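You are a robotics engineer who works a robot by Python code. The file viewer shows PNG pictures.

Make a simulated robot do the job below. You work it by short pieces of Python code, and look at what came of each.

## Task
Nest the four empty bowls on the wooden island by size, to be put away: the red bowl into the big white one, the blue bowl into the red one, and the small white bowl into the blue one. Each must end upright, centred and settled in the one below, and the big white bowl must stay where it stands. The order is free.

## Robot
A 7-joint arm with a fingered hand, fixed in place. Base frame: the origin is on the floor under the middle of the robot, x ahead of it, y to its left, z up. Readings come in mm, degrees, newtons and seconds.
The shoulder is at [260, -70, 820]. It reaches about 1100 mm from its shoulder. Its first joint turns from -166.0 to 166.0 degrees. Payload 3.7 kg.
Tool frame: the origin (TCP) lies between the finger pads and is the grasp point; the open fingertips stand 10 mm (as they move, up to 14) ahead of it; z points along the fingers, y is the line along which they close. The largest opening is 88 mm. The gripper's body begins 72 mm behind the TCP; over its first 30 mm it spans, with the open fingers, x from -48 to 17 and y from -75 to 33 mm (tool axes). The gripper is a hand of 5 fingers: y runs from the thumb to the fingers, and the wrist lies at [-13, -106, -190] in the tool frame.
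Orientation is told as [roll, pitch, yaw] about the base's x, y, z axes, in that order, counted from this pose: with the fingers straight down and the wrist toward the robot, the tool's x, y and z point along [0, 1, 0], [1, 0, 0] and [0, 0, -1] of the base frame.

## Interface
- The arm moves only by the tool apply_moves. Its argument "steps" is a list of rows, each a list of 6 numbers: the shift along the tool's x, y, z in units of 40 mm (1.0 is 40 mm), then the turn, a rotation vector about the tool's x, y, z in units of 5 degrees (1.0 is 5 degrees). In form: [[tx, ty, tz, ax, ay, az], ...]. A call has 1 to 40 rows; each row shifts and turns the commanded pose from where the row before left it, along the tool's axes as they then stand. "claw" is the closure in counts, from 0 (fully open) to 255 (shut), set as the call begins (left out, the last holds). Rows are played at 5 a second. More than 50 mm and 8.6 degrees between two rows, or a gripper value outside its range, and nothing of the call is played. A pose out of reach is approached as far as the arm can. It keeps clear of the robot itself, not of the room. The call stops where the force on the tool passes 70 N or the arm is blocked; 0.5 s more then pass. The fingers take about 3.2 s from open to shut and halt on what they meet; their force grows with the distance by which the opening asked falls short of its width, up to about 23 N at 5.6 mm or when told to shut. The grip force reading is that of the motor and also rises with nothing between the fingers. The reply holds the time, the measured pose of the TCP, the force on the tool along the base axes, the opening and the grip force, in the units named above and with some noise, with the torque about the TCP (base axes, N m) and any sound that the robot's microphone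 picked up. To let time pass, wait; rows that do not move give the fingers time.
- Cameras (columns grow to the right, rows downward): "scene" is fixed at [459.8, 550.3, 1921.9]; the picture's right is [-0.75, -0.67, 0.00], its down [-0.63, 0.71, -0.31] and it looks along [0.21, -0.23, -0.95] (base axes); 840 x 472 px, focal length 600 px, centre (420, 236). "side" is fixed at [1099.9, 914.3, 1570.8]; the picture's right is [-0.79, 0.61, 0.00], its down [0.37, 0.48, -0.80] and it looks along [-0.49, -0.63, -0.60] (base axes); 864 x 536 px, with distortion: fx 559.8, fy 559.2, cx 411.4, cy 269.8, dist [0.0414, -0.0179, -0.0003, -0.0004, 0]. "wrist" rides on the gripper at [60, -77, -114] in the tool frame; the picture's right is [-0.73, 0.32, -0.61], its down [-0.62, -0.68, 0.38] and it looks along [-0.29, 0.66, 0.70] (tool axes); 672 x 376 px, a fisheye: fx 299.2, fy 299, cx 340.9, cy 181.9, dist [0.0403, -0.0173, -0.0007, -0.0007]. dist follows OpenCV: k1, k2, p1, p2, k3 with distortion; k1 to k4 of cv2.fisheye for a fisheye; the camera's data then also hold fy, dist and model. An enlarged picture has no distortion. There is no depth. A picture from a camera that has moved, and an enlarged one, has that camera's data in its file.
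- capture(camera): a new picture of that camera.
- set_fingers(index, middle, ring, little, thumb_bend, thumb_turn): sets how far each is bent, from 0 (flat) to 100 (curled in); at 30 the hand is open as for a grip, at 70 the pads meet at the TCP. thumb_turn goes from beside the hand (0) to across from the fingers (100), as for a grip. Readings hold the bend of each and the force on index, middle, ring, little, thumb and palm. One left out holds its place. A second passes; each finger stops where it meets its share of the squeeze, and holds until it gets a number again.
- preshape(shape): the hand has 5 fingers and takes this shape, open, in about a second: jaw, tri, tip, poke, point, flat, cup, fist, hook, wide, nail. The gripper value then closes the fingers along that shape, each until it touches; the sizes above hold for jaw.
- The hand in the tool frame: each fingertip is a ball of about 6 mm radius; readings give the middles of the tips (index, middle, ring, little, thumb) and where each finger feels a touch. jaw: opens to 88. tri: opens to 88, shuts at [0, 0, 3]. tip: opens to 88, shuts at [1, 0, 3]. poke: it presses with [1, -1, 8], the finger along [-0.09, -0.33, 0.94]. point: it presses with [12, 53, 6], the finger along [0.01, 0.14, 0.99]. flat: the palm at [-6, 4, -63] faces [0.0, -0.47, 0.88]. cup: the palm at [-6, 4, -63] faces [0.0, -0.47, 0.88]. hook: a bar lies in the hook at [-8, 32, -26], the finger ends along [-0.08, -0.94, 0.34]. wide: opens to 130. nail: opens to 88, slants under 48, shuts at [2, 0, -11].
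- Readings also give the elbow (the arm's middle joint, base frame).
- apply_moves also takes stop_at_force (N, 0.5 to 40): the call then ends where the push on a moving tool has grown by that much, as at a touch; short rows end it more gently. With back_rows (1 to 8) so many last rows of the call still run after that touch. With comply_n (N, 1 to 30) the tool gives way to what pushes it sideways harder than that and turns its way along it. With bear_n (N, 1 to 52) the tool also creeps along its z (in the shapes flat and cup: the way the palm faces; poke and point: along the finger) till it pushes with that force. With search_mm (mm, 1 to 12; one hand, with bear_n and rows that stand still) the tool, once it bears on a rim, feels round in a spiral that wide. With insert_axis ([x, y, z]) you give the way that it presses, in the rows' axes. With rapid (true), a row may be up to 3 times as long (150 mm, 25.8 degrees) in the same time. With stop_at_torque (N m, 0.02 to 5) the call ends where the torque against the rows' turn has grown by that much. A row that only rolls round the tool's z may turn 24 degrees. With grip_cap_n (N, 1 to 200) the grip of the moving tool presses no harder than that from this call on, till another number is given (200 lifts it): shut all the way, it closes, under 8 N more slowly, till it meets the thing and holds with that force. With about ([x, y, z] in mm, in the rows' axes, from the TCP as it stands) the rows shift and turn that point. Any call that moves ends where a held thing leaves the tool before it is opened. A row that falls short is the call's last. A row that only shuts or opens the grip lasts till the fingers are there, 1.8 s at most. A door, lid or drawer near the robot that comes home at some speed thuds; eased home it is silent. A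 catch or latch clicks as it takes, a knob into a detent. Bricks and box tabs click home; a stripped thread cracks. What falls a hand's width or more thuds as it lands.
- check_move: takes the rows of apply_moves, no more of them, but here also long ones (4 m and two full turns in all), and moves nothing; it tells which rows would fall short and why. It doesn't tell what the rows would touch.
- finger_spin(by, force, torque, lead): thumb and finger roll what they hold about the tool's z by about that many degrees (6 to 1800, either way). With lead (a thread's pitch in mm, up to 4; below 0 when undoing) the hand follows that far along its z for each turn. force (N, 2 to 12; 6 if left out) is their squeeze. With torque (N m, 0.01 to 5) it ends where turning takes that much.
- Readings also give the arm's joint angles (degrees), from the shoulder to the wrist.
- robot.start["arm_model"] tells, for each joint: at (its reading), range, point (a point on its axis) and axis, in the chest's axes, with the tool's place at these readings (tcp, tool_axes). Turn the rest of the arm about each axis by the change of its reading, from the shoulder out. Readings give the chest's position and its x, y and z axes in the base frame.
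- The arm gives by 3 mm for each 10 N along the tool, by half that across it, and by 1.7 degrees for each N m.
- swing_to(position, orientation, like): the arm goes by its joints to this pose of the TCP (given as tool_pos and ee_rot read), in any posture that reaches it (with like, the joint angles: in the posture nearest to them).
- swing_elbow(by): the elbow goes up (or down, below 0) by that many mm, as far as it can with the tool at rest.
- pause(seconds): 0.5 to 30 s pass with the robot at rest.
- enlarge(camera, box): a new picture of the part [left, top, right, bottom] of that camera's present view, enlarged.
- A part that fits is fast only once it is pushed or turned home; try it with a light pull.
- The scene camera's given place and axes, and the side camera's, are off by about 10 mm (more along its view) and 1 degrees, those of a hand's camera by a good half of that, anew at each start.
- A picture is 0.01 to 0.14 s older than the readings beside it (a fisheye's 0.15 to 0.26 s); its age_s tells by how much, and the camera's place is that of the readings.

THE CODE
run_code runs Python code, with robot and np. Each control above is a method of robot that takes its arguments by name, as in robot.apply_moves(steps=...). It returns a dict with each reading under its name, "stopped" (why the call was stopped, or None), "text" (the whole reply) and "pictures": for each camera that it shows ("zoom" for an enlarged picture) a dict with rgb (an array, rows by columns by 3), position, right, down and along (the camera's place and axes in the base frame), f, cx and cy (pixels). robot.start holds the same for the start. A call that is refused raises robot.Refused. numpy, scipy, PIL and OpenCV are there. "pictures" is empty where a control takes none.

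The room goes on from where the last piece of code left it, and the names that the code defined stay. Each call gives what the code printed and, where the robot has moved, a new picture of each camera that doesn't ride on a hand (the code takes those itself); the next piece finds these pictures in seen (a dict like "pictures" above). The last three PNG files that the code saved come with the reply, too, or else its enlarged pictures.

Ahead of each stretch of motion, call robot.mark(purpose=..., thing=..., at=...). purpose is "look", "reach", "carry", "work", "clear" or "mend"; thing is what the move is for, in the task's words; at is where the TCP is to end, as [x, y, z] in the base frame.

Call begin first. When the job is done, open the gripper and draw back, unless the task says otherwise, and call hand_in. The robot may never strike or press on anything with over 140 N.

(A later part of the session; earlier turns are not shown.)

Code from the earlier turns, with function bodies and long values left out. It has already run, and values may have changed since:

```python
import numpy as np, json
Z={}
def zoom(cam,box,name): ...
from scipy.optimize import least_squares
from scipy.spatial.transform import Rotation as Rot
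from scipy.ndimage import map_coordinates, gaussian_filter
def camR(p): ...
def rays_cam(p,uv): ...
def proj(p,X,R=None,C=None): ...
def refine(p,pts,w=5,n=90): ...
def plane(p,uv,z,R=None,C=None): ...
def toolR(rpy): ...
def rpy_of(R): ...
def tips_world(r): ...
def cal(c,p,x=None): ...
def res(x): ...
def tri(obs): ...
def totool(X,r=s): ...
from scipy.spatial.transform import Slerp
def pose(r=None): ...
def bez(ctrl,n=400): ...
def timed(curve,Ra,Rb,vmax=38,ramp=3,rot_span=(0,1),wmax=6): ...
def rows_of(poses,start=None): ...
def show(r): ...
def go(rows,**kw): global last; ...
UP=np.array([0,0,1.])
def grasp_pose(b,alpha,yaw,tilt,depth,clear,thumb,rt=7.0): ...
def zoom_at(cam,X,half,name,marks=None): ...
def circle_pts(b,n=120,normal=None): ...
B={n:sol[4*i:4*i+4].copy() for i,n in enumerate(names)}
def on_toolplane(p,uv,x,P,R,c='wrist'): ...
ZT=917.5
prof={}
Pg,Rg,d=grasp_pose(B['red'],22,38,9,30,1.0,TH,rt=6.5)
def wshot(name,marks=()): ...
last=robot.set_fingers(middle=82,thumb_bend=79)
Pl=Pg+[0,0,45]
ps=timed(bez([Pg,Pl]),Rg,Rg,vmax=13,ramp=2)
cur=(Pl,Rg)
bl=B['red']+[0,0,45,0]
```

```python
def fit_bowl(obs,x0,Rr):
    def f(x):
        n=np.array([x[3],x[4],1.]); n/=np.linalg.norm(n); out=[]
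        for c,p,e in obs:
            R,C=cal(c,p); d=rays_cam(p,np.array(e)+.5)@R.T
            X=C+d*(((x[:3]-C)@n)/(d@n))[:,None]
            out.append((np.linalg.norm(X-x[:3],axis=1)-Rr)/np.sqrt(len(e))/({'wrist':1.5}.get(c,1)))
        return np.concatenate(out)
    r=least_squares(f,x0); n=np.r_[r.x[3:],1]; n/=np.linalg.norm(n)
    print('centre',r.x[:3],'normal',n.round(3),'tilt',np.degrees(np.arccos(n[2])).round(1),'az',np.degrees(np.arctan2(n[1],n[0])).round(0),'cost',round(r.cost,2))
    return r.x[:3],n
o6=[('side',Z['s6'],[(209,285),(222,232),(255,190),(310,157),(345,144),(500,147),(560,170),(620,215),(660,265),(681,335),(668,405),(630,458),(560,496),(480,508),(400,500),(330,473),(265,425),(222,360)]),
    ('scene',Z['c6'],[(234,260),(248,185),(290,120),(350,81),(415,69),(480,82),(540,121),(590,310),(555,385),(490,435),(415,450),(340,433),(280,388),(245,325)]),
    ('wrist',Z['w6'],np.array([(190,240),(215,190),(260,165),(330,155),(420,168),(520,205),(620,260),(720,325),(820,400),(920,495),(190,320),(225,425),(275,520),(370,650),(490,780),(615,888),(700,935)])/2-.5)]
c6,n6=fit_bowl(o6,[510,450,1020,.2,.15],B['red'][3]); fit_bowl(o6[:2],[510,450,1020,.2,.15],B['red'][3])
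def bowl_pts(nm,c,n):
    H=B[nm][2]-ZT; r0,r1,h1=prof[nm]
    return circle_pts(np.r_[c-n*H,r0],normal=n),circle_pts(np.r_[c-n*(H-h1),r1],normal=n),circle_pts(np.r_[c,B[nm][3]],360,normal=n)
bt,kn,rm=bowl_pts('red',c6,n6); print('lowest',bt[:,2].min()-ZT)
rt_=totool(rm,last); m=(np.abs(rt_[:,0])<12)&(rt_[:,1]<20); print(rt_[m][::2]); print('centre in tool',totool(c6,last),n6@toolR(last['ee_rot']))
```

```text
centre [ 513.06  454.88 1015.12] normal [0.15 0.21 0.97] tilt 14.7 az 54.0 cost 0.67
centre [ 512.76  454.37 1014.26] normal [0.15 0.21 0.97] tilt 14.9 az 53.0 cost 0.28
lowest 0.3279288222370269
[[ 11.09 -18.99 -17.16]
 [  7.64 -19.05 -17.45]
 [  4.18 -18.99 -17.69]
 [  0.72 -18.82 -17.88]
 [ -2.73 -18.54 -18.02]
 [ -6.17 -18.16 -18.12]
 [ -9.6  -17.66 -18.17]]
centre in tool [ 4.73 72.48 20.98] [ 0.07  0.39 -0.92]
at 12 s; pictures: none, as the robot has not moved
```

```python
def level_about_low(nm,c,n):
    bt,_,_=bowl_pts(nm,c,n); piv=bt[np.argmin(bt[:,2])]
    ax=np.cross(n,UP); rv=ax/np.linalg.norm(ax)*np.arccos(n[2]); return piv,rv
piv,rv=level_about_low('red',c6,n6)
Pm,Rm=pose(); g_t=np.array([0,-15,-6.]); G=Pm+Rm@g_t
Rn=toolR([0,-15,38]); sp=Slerp([0,1],Rot.from_matrix([cur[1],Rn]))
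off=(cur[0]+cur[1]@g_t)-G
ps=[]
for f in (0.08,0.25,0.47,0.68,0.85,0.95,1.0):
    Gf=piv+Rot.from_rotvec(rv*f).apply(G-piv)+off*(1-f)+np.array([0,0,-0.8])*f; Rf=sp(f).as_matrix(); ps.append((Gf-Rf@g_t,Rf))
c7=piv+Rot.from_rotvec(rv).apply(c6-piv); print(c7,ps[-1][0])
robot.mark(purpose='mend',thing='red bowl',at=[float(v) for v in ps[-1][0]])
go(rows_of(ps,cur)); cur=ps[-1]
bl=np.r_[c7,B['red'][3]]
wshot('w7',[circle_pts(bl),tips_world(last)])
zoom_at('side',bl[:3]-[0,0,20],70,'s7',circle_pts(bl,60)); zoom_at('scene',bl[:3],85,'c7',circle_pts(bl,60));
```

```text
[ 498.96  435.45 1006.2 ] [442.96 385.32 994.  ]
stopped None
clock 13.7
tool_pos [443.0, 385.6, 995.3]
ee_rot [0.3, -15.2, 38.0]
wrist_force [0.3, -0.2, -3.3]
torque [0.01, 0.12, 0.0]
gripper_width 5.3
grasp_force 17.6
shape fingers
bend [80.0, 83.0, 53.0, 53.0, 70.0, 99.0]
finger forces [10.9, 6.3, 0.1, 0.0, 18.1, 0.0]
fingertips [[4.1, -8.6, -12.9], [-7.9, -9.6, -19.7], [-22.7, 25.6, 0.3], [-36.3, 26.4, -10.2], [2.9, -18.9, 4.0]]
touch [[7.8, -14.1, -8.4], [-4.8, -16.2, -17.2], None, None, [1.7, -16.1, 4.6]]
joint angles [-8.0, -20.4, 56.1, 124.2, -20.3, 22.2, 47.4]
elbow [113.8, -53.0, 1264.0]
joints allow a turn about the tool's z of [30.0, -200.0]
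at 14 s; pictures: scene, side, w7.png, s7.png, c7.png
```

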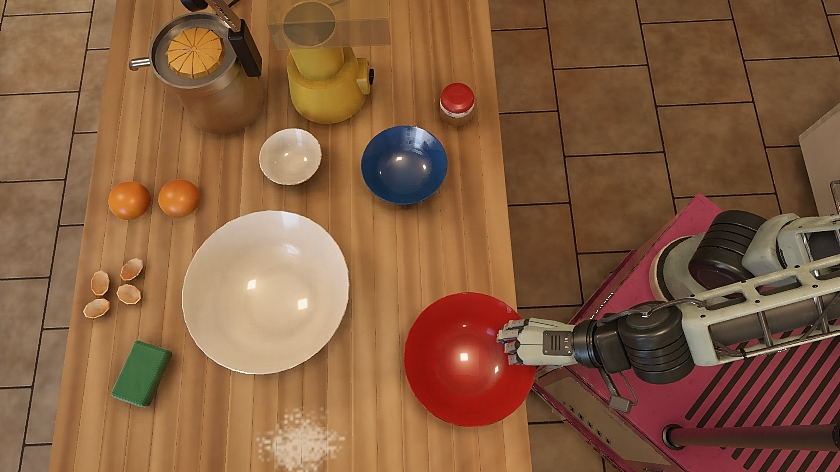

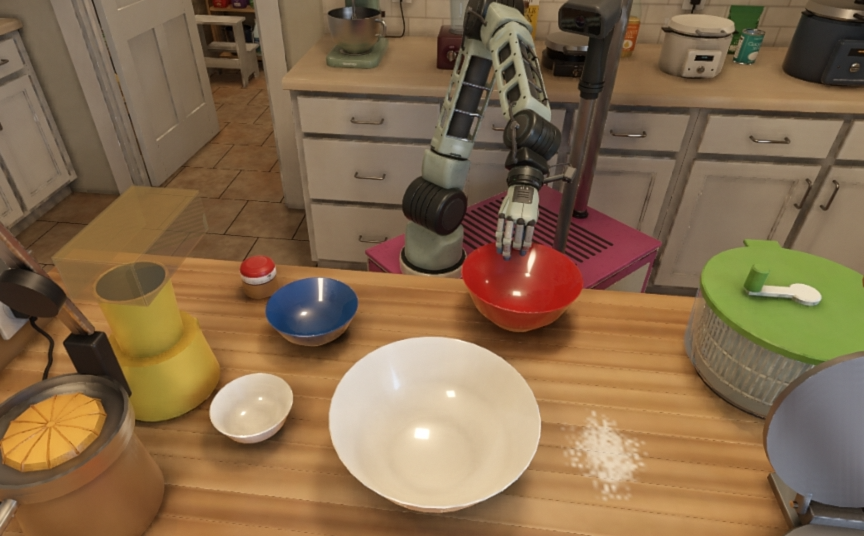

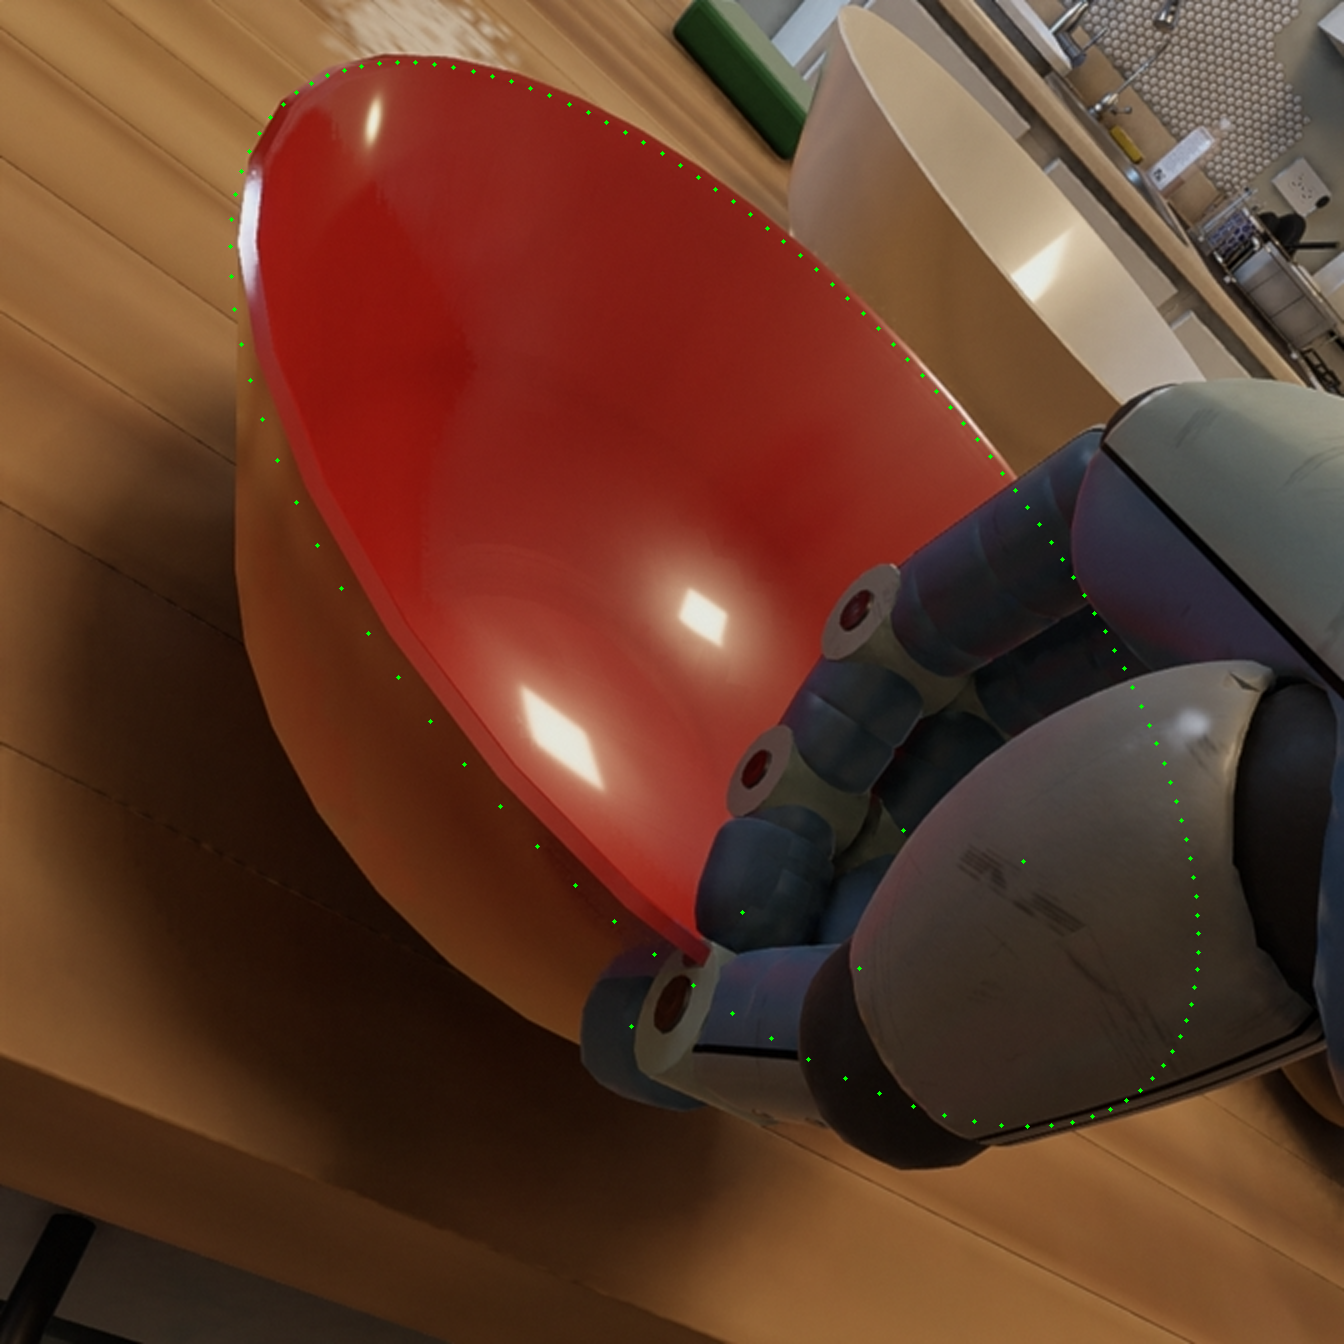

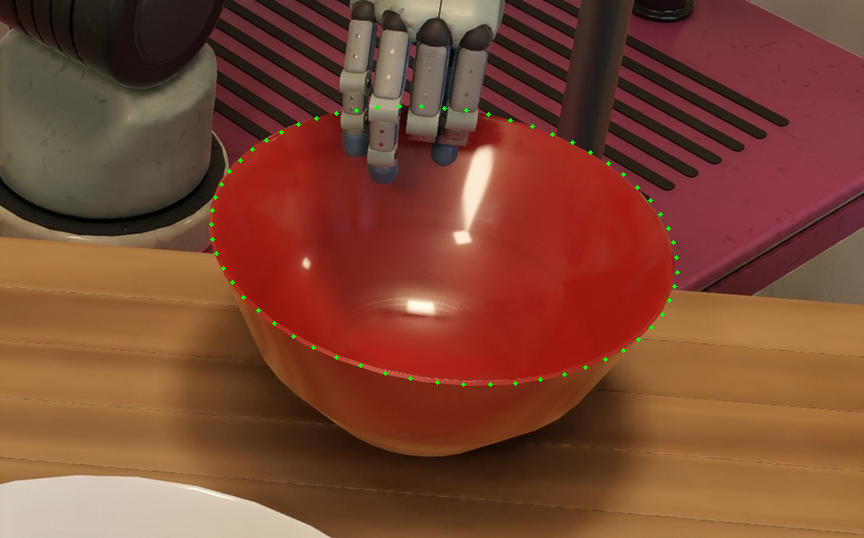

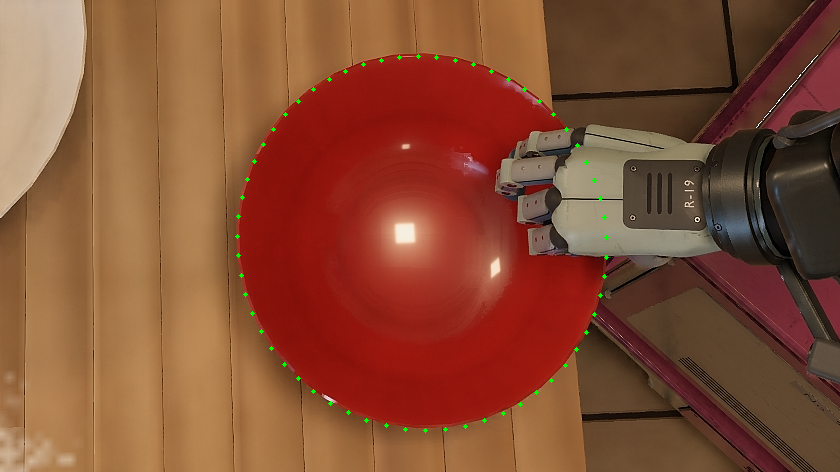

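```python
def edge_pts(cam,p,c,n,Rr,w=4,N=90,thr=10):
    img=gaussian_filter(p['rgb'].astype(float),(0.7,0.7,0))
    Q=proj(p,circle_pts(np.r_[c,Rr],N,normal=n),*cal(cam,p))-0.5
    Tn=np.roll(Q,-1,0)-np.roll(Q,1,0); Nn=np.c_[Tn[:,1],-Tn[:,0]]; Nn/=np.linalg.norm(Nn,axis=1)[:,None]
    ss=np.arange(-w,w+.01,.25); out=[]; H,W=img.shape[:2]
    for q,nn in zip(Q,Nn):
        if not(w<q[0]<W-w and w<q[1]<H-w): continue
        L=q+ss[:,None]*nn
        v=np.stack([map_coordinates(img[...,k],[L[:,1],L[:,0]],order=1) for k in range(3)],1)
        g=np.linalg.norm(v[4:]-v[:-4],axis=1); i=np.argmax(g)
        if g[i]>thr and 0<i<len(g)-1: out.append(L[i+2])
    return np.array(out)
def auto_fit(views,c,n,Rr,ws=(7,4,3),quiet=False):
    x=np.r_[c,n[0]/n[2],n[1]/n[2]]
    for w in ws:
        n=np.r_[x[3:],1]; n/=np.linalg.norm(n)
        obs=[(cam,p,edge_pts(cam,p,x[:3],n,Rr,w)) for cam,p in views]
        def f(x):
            n=np.r_[x[3:],1.]; n/=np.linalg.norm(n); out=[]
            for cam,p,e in obs:
                R,C=cal(cam,p); d=rays_cam(p,e+.5)@R.T
                X=C+d*(((x[:3]-C)@n)/(d@n))[:,None]; out.append(np.linalg.norm(X-x[:3],axis=1)-Rr)
            return np.concatenate(out)
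        r=least_squares(f,x,loss='cauchy',f_scale=0.6); x=r.x
    n=np.r_[x[3:],1]; n/=np.linalg.norm(n)
    if not quiet: print('centre',x[:3],'tilt',np.degrees(np.arccos(n[2])).round(1),'az',np.degrees(np.arctan2(n[1],n[0])).round(0),'med',np.median(np.abs(r.fun)).round(2),[len(o[2]) for o in obs])
    return x[:3],n
c7f,n7=auto_fit([('side',Z['s7']),('scene',Z['c7'])],c7,UP,B['red'][3])
c6f,n6f=auto_fit([('side',Z['s6']),('scene',Z['c6'])],c6,n6,B['red'][3])
auto_fit([('side',Z['side_red']),('scene',Z['scene_red'])],B['red'][:3],UP,B['red'][3])
def rim_in_tool(nm,c,n,r):
    rt_=totool(bowl_pts(nm,c,n)[2],r); m=rt_[rt_[:,1]<20]; return m[np.argmin(np.abs(m[:,0]))]
print(rim_in_tool('red',c7f,n7,last), rim_in_tool('red',c6f,n6f,{'tool_pos':[457.1,405,1024.9],'ee_rot':[0,-8.7,38.1]}))
print(totool(c7f,last))
```

```text
centre [ 499.7   434.5  1006.04] tilt 0.4 az 92.0 med 0.21 [83, 75]
centre [ 513.13  454.39 1014.67] tilt 15.5 az 55.0 med 0.2 [80, 75]
centre [ 513.66  447.89 1006.17] tilt 0.3 az 92.0 med 0.16 [87, 87]
[  0.25 -20.68 -17.18] [  0.25 -18.64 -18.62]
[ 3.58 74.99  9.26]
at 14 s; pictures: none, as the robot has not moved
```

```python
def pose_for_rim(b,yaw,tilt,rim_t):
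    u=np.array([np.cos(np.radians(yaw)),np.sin(np.radians(yaw)),0]); R=toolR([0,-tilt,yaw])
    return np.array(b[:3])-b[3]*u-R@np.array(rim_t),R
bred=np.r_[c7f[:2],B['red'][2:]]
Pg2,Rg2=pose_for_rim(bred,39,15,[0.5,-23.5,-39]); print(Pg2,cur[0])
robot.mark(purpose='mend',thing='red bowl',at=[float(v) for v in Pg2])
last=robot.set_fingers(index=75,middle=75,thumb_bend=50); show(last)
if max(last['finger forces'])<2.5:
    go(rows_of(timed(bez([cur[0],Pg2]),cur[1],Rg2,vmax=8,ramp=2),cur)); cur=(Pg2,Rg2)
wshot('w8',[circle_pts(bred),tips_world(last)]);
```

```text
[448.32 392.25 974.28] [442.96 385.32 994.  ]
stopped None
clock 14.9
tool_pos [443.4, 386.0, 995.6]
ee_rot [0.1, -14.9, 38.1]
wrist_force [0.2, 0.0, -0.8]
mean force [-0.16, -0.22, -0.6]
torque [-0.02, -0.02, 0.0]
gripper_width 11.6
grasp_force 0.0
shape fingers
bend [75.0, 75.0, 53.0, 53.0, 59.0, 100.0]
finger forces [0.1, 0.0, 0.0, 0.0, 0.1, 0.1]
fingertips [[3.2, -3.3, -3.0], [-7.5, -3.0, -4.7], [-22.7, 25.6, 0.3], [-36.3, 26.4, -10.2], [-2.1, -29.4, 1.6]]
joint angles [-8.0, -20.1, 56.2, 123.9, -20.3, 22.6, 47.2]
elbow [117.1, -55.1, 1265.1]
stopped None
clock 16.2
tool_pos [448.7, 391.7, 974.7]
ee_rot [0.1, -15.0, 38.9]
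wrist_force [-0.3, 0.2, -1.1]
torque [-0.01, 0.02, -0.02]
gripper_width 11.4
grasp_force 0.0
shape fingers
bend [75.0, 75.0, 53.0, 53.0, 59.0, 100.0]
finger forces [0.0, 0.0, 0.1, 0.0, 0.0, 0.0]
fingertips [[3.2, -3.3, -3.0], [-7.5, -3.0, -4.7], [-22.7, 25.6, 0.3], [-36.3, 26.4, -10.2], [-2.1, -29.4, 1.6]]
joint angles [-3.4, -19.5, 60.6, 125.5, -22.1, 18.9, 49.1]
elbow [120.7, -42.8, 1267.9]
joints allow a turn about the tool's z of [30.0, -30.0]
at 16 s; pictures: scene, side, w8.png
```

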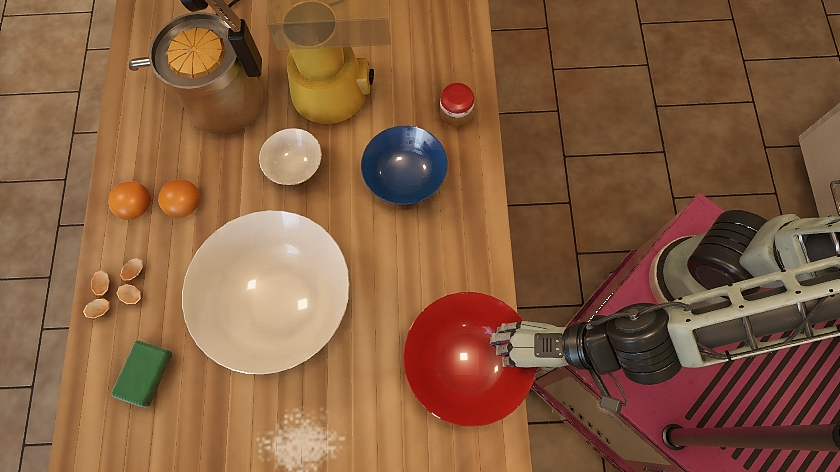

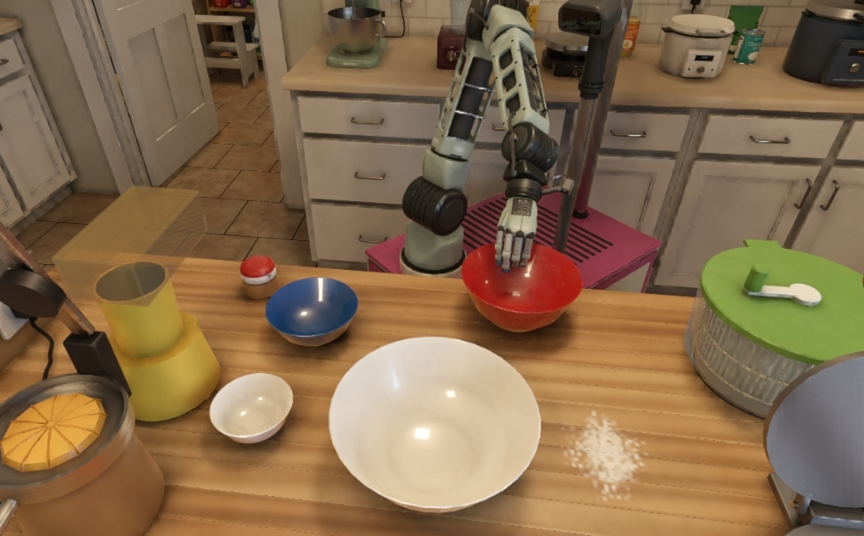

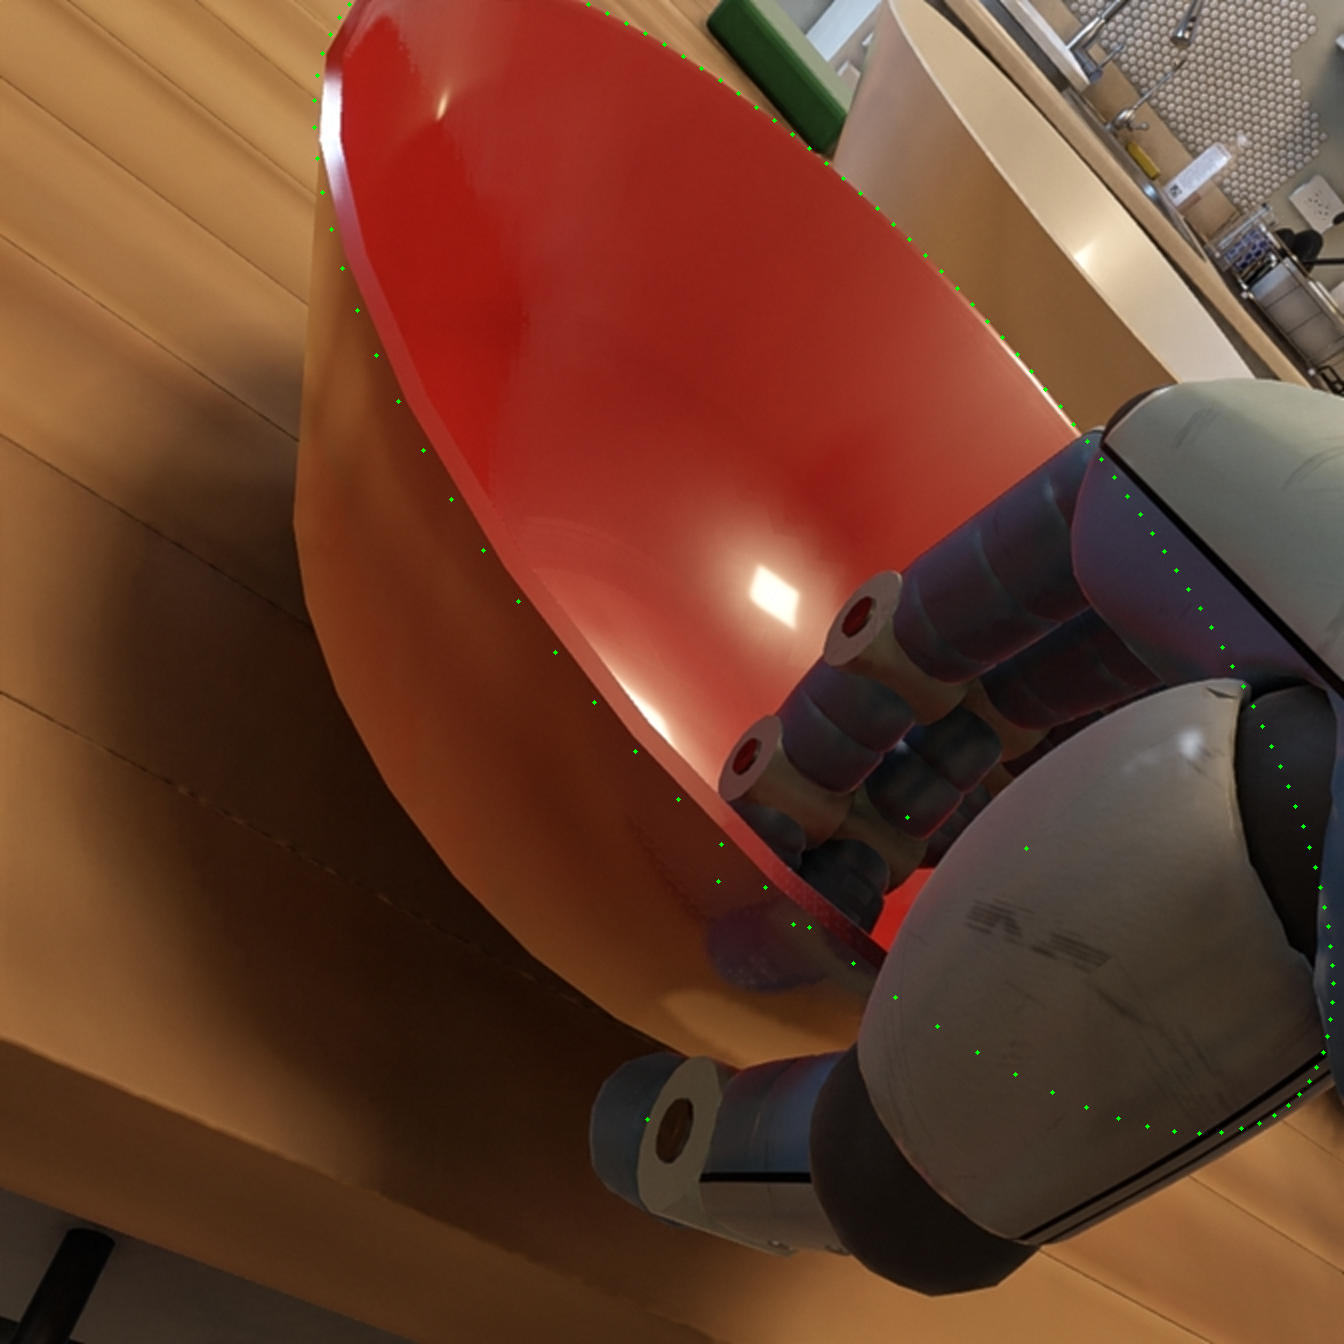

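```python
last=robot.set_fingers(index=86,middle=84); show(last)
if last['bend'][0]<84: last=robot.pause(seconds=0.5); show(last)
if last['bend'][0]>=83:
    last=robot.set_fingers(thumb_bend=79); show(last)
wshot('w9',[circle_pts(bred),tips_world(last)]);
```

```text
stopped None
clock 17.4
tool_pos [448.9, 391.9, 974.9]
ee_rot [0.1, -15.0, 38.9]
wrist_force [0.8, 0.8, -0.4]
mean force [0.87, 0.6, -0.13]
torque [0.02, 0.03, 0.0]
gripper_width 8.8
grasp_force 0.4
shape fingers
bend [82.0, 85.0, 53.0, 53.0, 60.0, 100.0]
finger forces [1.6, 0.0, 0.0, 0.0, 0.0, 0.0]
fingertips [[3.1, -13.4, -15.4], [-7.8, -11.9, -23.2], [-22.7, 25.6, 0.3], [-36.3, 26.4, -10.2], [-1.8, -27.8, 1.8]]
touch [[6.1, -18.6, -10.7], None, None, None, None]
joint angles [-3.4, -19.5, 60.6, 125.5, -22.1, 18.9, 49.1]
elbow [124.4, -39.9, 1265.7]
stopped None
clock 18.0
tool_pos [449.0, 391.9, 974.8]
ee_rot [0.1, -15.0, 38.9]
wrist_force [2.4, 1.7, 0.0]
mean force [1.72, 0.71, 0.2]
torque [-0.01, 0.02, -0.01]
gripper_width 9.6
grasp_force 1.1
shape fingers
bend [83.0, 84.0, 53.0, 53.0, 60.0, 100.0]
finger forces [2.0, 0.0, 0.1, 0.0, 0.1, 0.0]
fingertips [[2.5, -13.4, -16.9], [-7.5, -10.4, -20.7], [-22.7, 25.6, 0.3], [-36.3, 26.4, -10.2], [-1.8, -27.8, 1.8]]
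touch [[5.4, -18.5, -11.9], None, None, None, None]
joint angles [-3.4, -19.5, 60.6, 125.5, -22.1, 18.9, 49.1]
elbow [122.5, -38.7, 1269.1]
stopped None
clock 19.0
tool_pos [448.4, 391.3, 975.2]
ee_rot [0.2, -14.8, 38.9]
wrist_force [0.2, -0.9, 1.9]
mean force [0.16, -1.4, 0.68]
torque [-0.06, 0.13, -0.09]
gripper_width 7.4
grasp_force 11.9
shape fingers
bend [81.0, 84.0, 53.0, 53.0, 68.0, 100.0]
finger forces [11.8, 0.1, 0.1, 0.0, 12.0, 0.1]
fingertips [[4.3, -9.8, -15.0], [-7.5, -10.4, -20.7], [-22.7, 25.6, 0.3], [-36.3, 26.4, -10.2], [-1.1, -20.4, 4.3]]
touch [[5.8, -14.5, -11.5], None, None, None, [-1.7, -17.0, 2.4]]
joint angles [-3.7, -19.4, 60.4, 125.4, -22.0, 19.2, 49.0]
elbow [124.0, -40.6, 1265.6]
at 19 s; pictures: scene, side, w9.png
```

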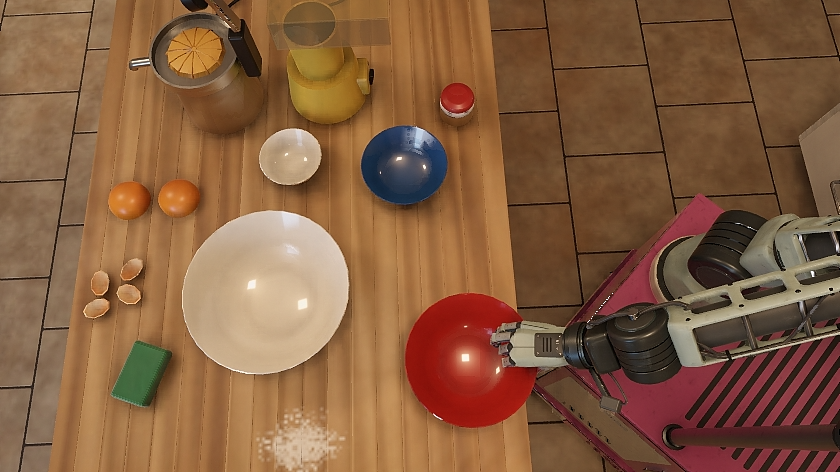

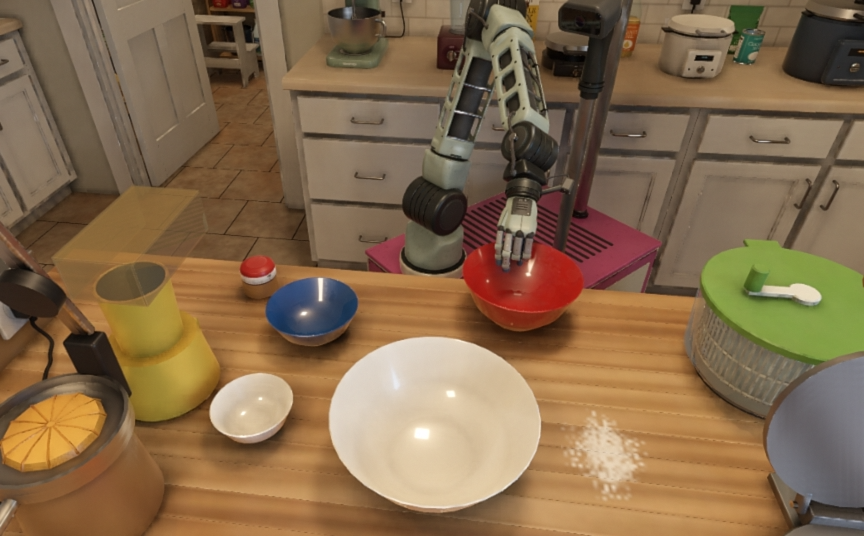

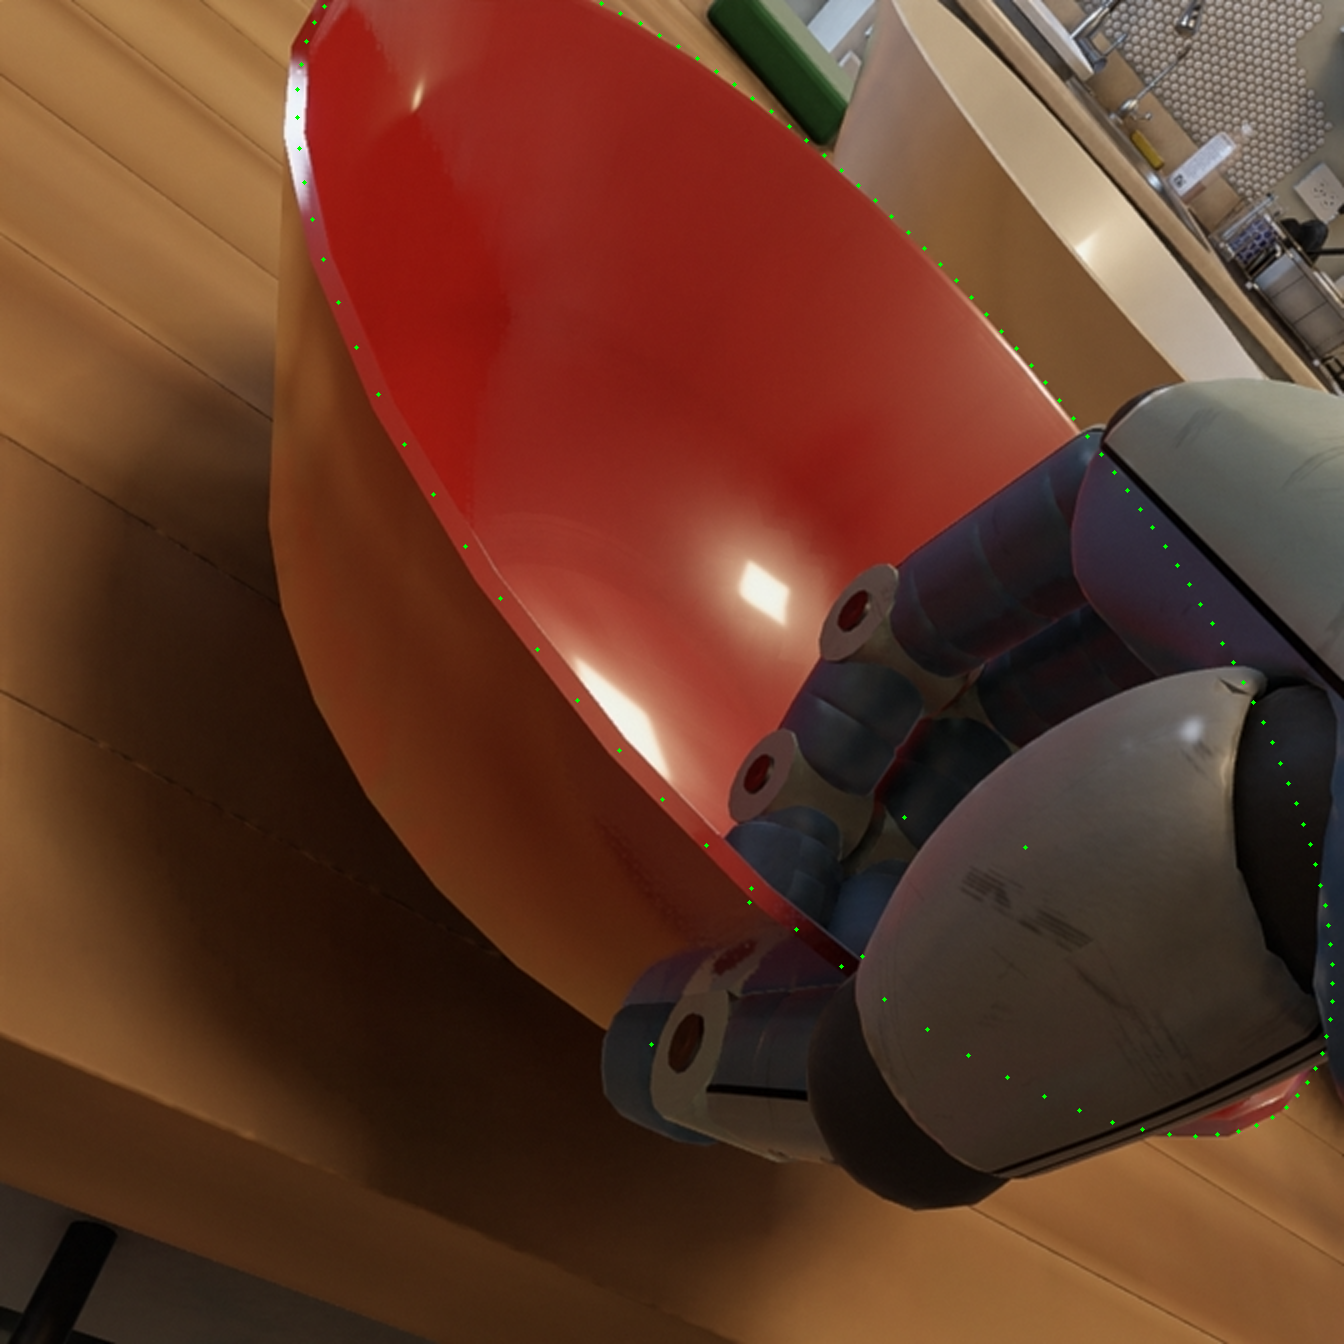

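```python
last=robot.pause(seconds=0.6); show(last)
if last['finger forces'][4]>16:
    Pl=Pg2+[4,3,50]
    robot.mark(purpose='carry',thing='red bowl',at=[float(v) for v in Pl])
    Rl=toolR([0,-19,39])
    go(rows_of(timed(bez([Pg2,Pl]),Rg2,Rl,vmax=14,ramp=2),cur)); cur=(Pl,Rl)
    bl=bred+[4,3,50,0]
    wshot('w10',[circle_pts(bl),tips_world(last)])
    zoom_at('side',bl[:3]-[0,0,20],70,'s10',circle_pts(bl,60)); zoom_at('scene',bl[:3],85,'c10',circle_pts(bl,60));
    r10=last
```

```text
stopped None
clock 19.6
tool_pos [448.7, 391.5, 976.0]
ee_rot [0.2, -14.8, 38.9]
wrist_force [1.0, -2.1, 0.8]
mean force [0.02, -1.85, 1.5]
torque [-0.09, 0.14, -0.06]
gripper_width 7.3
grasp_force 11.6
shape fingers
bend [81.0, 84.0, 53.0, 53.0, 68.0, 100.0]
finger forces [11.6, 0.4, 0.0, 0.0, 12.2, 0.0]
fingertips [[4.3, -9.8, -15.0], [-7.5, -10.4, -20.7], [-22.7, 25.6, 0.3], [-36.3, 26.4, -10.2], [-1.1, -20.4, 4.3]]
touch [[6.8, -15.8, -11.3], [-3.8, -16.9, -18.8], None, None, [-0.4, -16.9, 3.3]]
joint angles [-3.7, -19.4, 60.4, 125.4, -22.0, 19.2, 49.0]
elbow [124.0, -40.6, 1265.6]
at 20 s; pictures: scene, side
```

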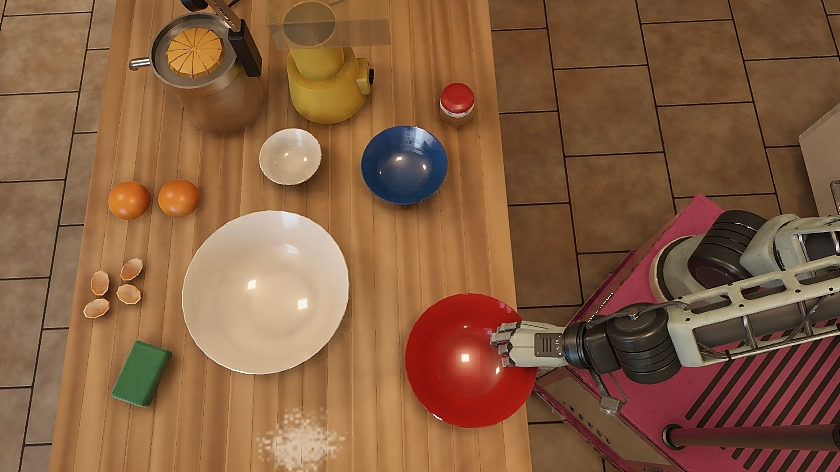

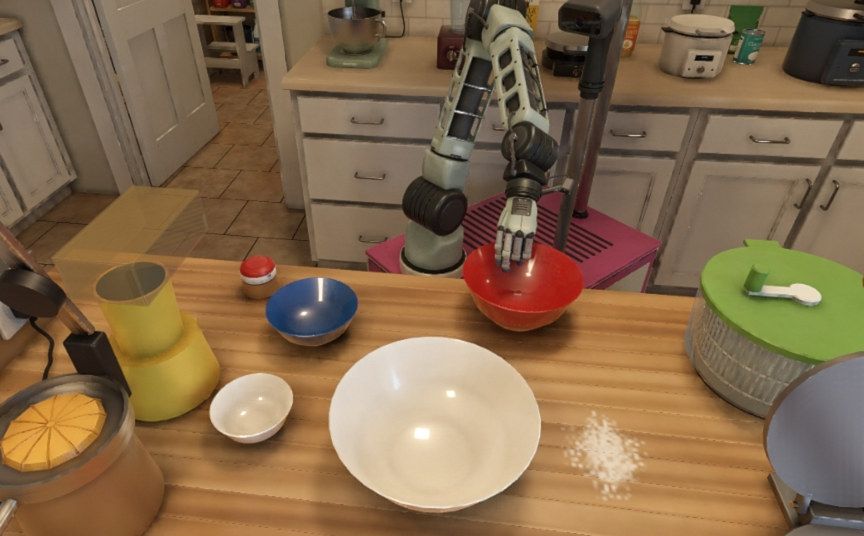

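```python
last=robot.set_fingers(thumb_bend=81); show(last)
if last['finger forces'][4]>16:
    Pl=Pg2+[4,3,50]
    robot.mark(purpose='carry',thing='red bowl',at=[float(v) for v in Pl])
    Rl=toolR([0,-19,39])
    go(rows_of(timed(bez([Pg2,Pl]),Rg2,Rl,vmax=14,ramp=2),cur)); cur=(Pl,Rl)
    bl=bred+[4,3,50,0]
    wshot('w10',[circle_pts(bl),tips_world(last)])
    zoom_at('side',bl[:3]-[0,0,20],70,'s10',circle_pts(bl,60)); zoom_at('scene',bl[:3],85,'c10',circle_pts(bl,60));
    r10=last
```

```text
stopped None
clock 20.5
tool_pos [448.8, 391.6, 975.6]
ee_rot [0.2, -14.8, 38.7]
wrist_force [1.2, -0.6, 0.0]
mean force [0.58, -2.02, 0.83]
torque [-0.12, 0.18, -0.06]
gripper_width 6.9
grasp_force 15.7
shape fingers
bend [81.0, 84.0, 53.0, 53.0, 68.0, 100.0]
finger forces [13.1, 3.4, 0.1, 0.0, 16.5, 0.0]
fingertips [[4.3, -9.8, -15.0], [-8.6, -9.7, -20.9], [-22.7, 25.6, 0.3], [-36.3, 26.4, -10.2], [-0.1, -19.4, 4.1]]
touch [[5.2, -15.5, -10.6], [-5.2, -15.4, -19.1], None, None, [-1.0, -16.6, 3.0]]
joint angles [-3.6, -19.3, 60.4, 125.4, -22.0, 19.2, 49.0]
elbow [124.0, -40.6, 1265.6]
stopped None
clock 22.2
tool_pos [452.2, 395.7, 1025.6]
ee_rot [0.1, -19.0, 38.9]
wrist_force [0.7, -0.2, -4.8]
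torque [-0.24, 0.19, 0.02]
gripper_width 8.4
grasp_force 18.0
shape fingers
bend [81.0, 82.0, 53.0, 53.0, 70.0, 100.0]
finger forces [6.8, 10.7, 0.0, 0.0, 17.9, 0.0]
fingertips [[4.1, -10.1, -13.6], [-9.1, -6.8, -17.7], [-22.7, 25.6, 0.3], [-36.3, 26.4, -10.2], [-1.2, -24.1, 4.7]]
touch [[4.0, -12.9, -13.0], [-4.8, -13.3, -15.3], None, None, [-2.0, -19.8, 5.0]]
joint angles [-8.3, -20.7, 54.7, 121.8, -22.7, 21.2, 47.9]
elbow [113.7, -55.5, 1263.9]
joints allow a turn about the tool's z of [30.0, -200.0]
at 22 s; pictures: scene, side, w10.png, s10.png, c10.png
```

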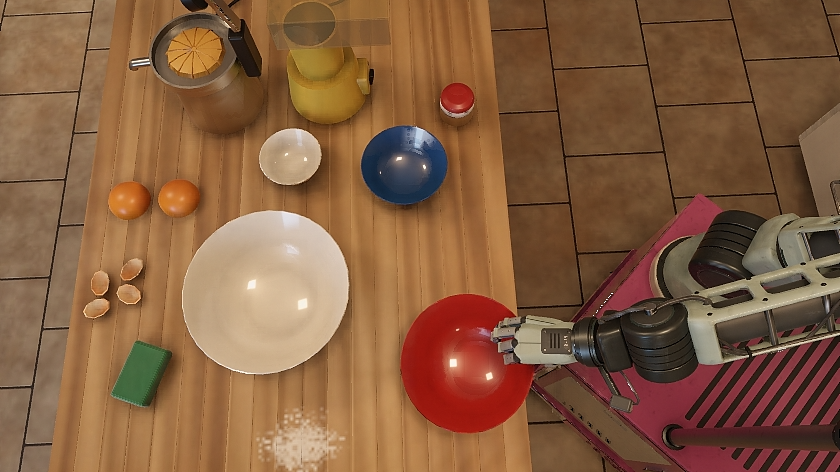

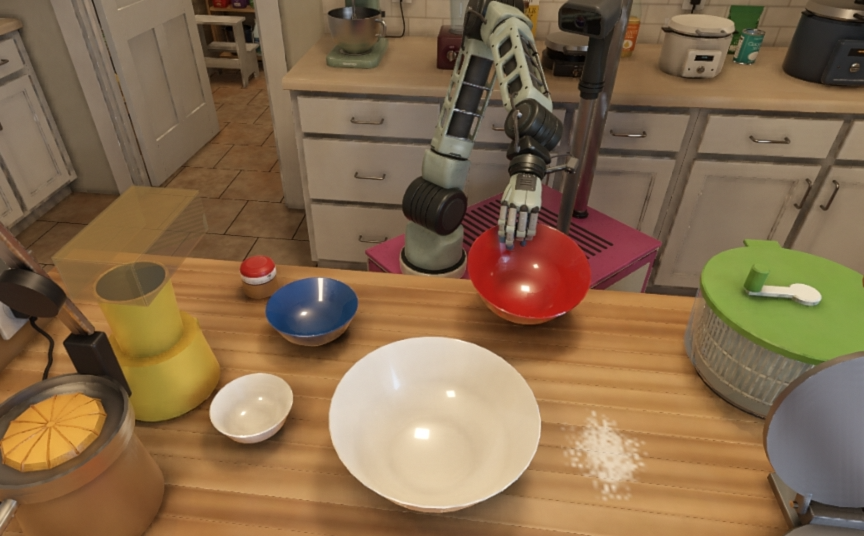

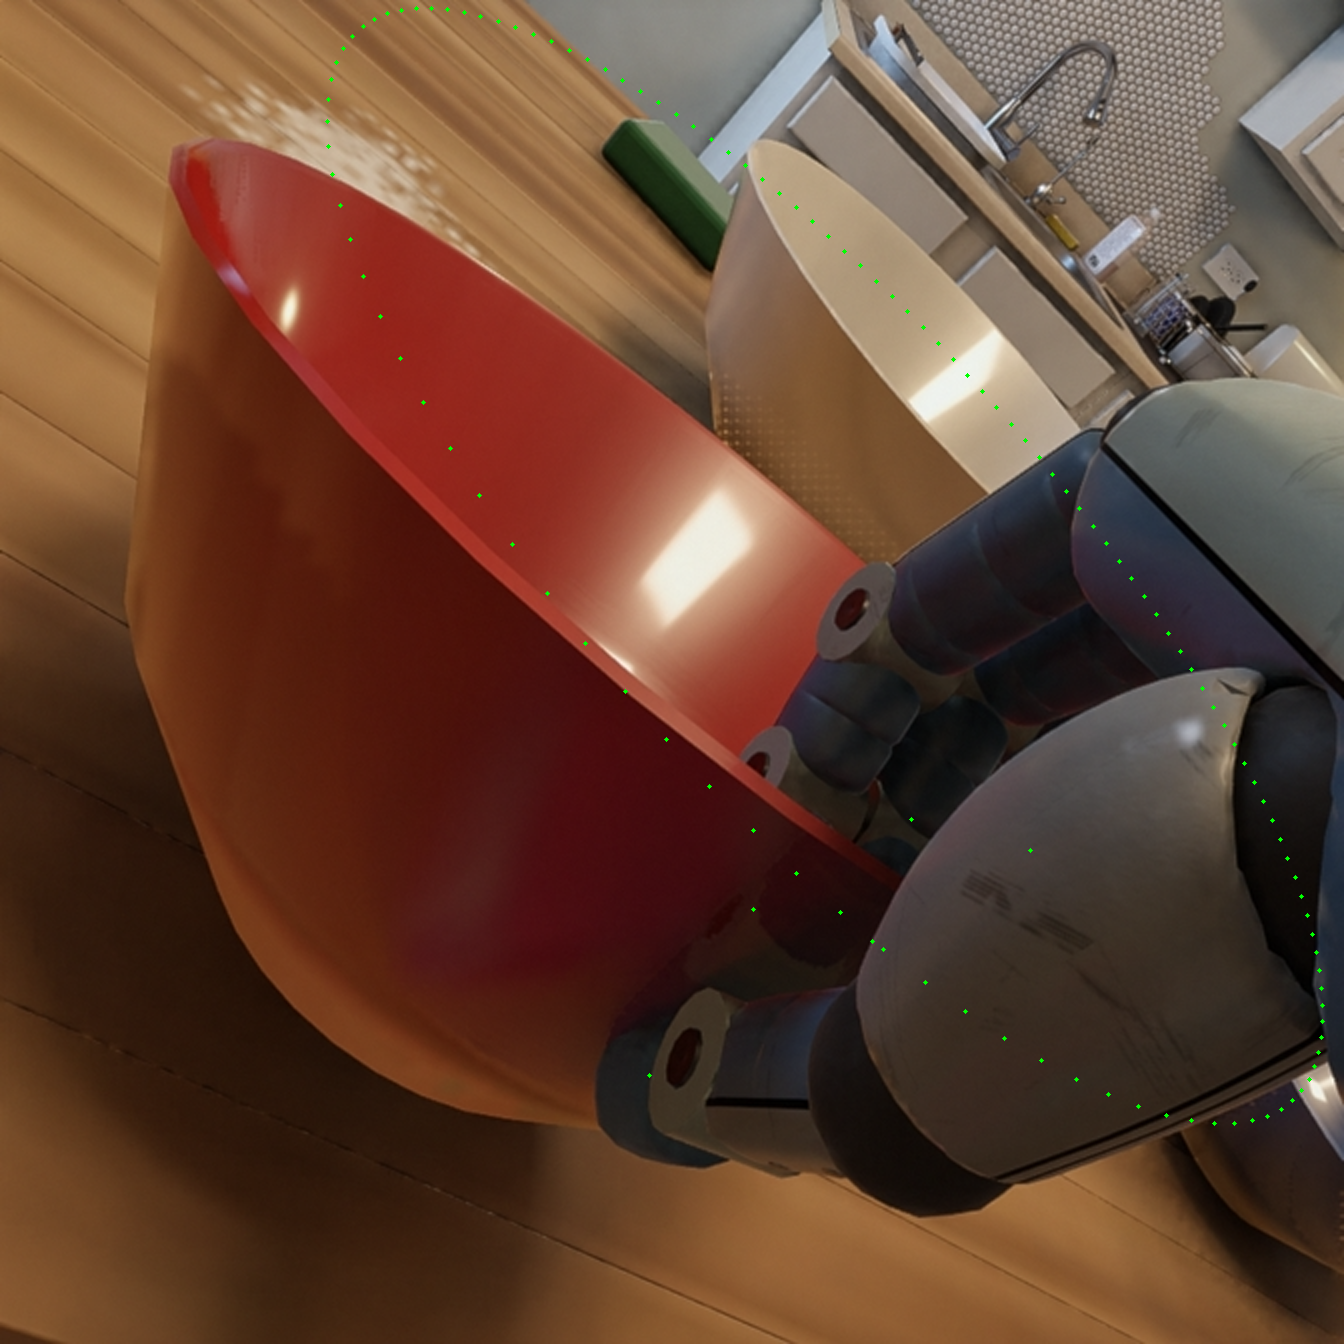

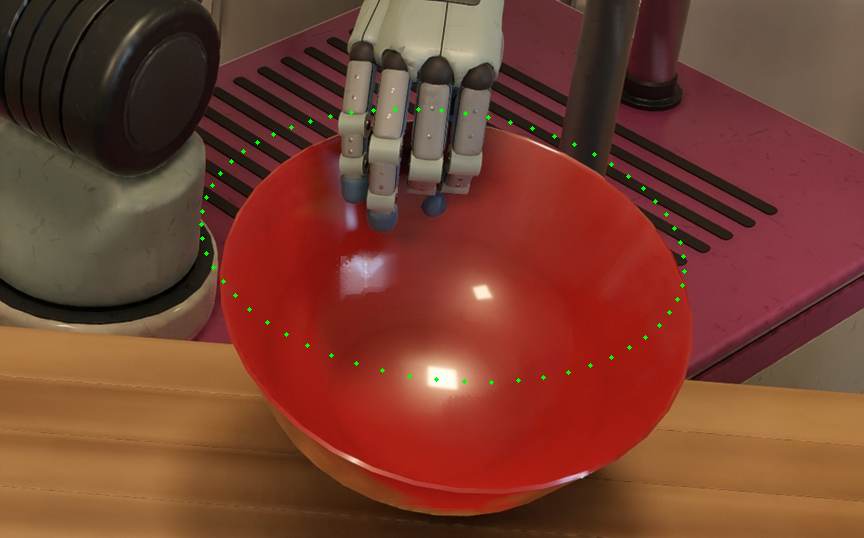

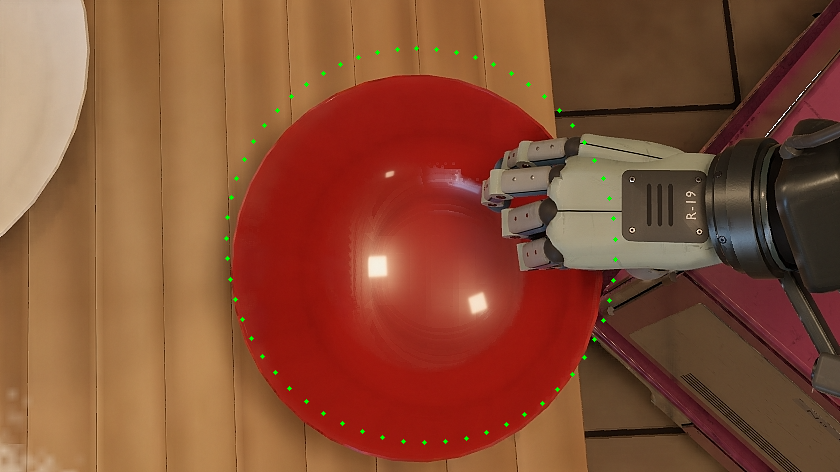

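```python
o=[('side',Z['s10'],[(222,275),(235,220),(290,158),(335,137),(500,130),(570,156),(640,208),(692,320),(670,400),(590,472),(490,493),(400,481),(320,444),(250,370)]),
    ('scene',Z['c10'],[(232,270),(250,185),(300,118),(415,75),(520,107),(590,335),(540,412),(420,462),(330,438),(260,370)])]
c,n=fit_bowl(o,[500,440,1030,.2,.15],B['red'][3])
c10,n10=auto_fit([('side',Z['s10']),('scene',Z['c10'])],c,n,B['red'][3])
print('lowest',bowl_pts('red',c10,n10)[0][:,2].min()-ZT)
print(rim_in_tool('red',c10,n10,last),totool(c10,last),n10@toolR(last['ee_rot']))
```

```text
centre [ 499.87  446.77 1027.89] normal [0.17 0.22 0.96] tilt 15.9 az 52.0 cost 0.36
centre [ 500.13  446.96 1028.1 ] tilt 16.2 az 54.0 med 0.25 [78, 76]
lowest 12.772417628862172
[  0.13 -14.39 -36.5 ] [ 9.76 66.52 20.28] [ 0.07  0.57 -0.82]
at 22 s; pictures: none, as the robot has not moved
```

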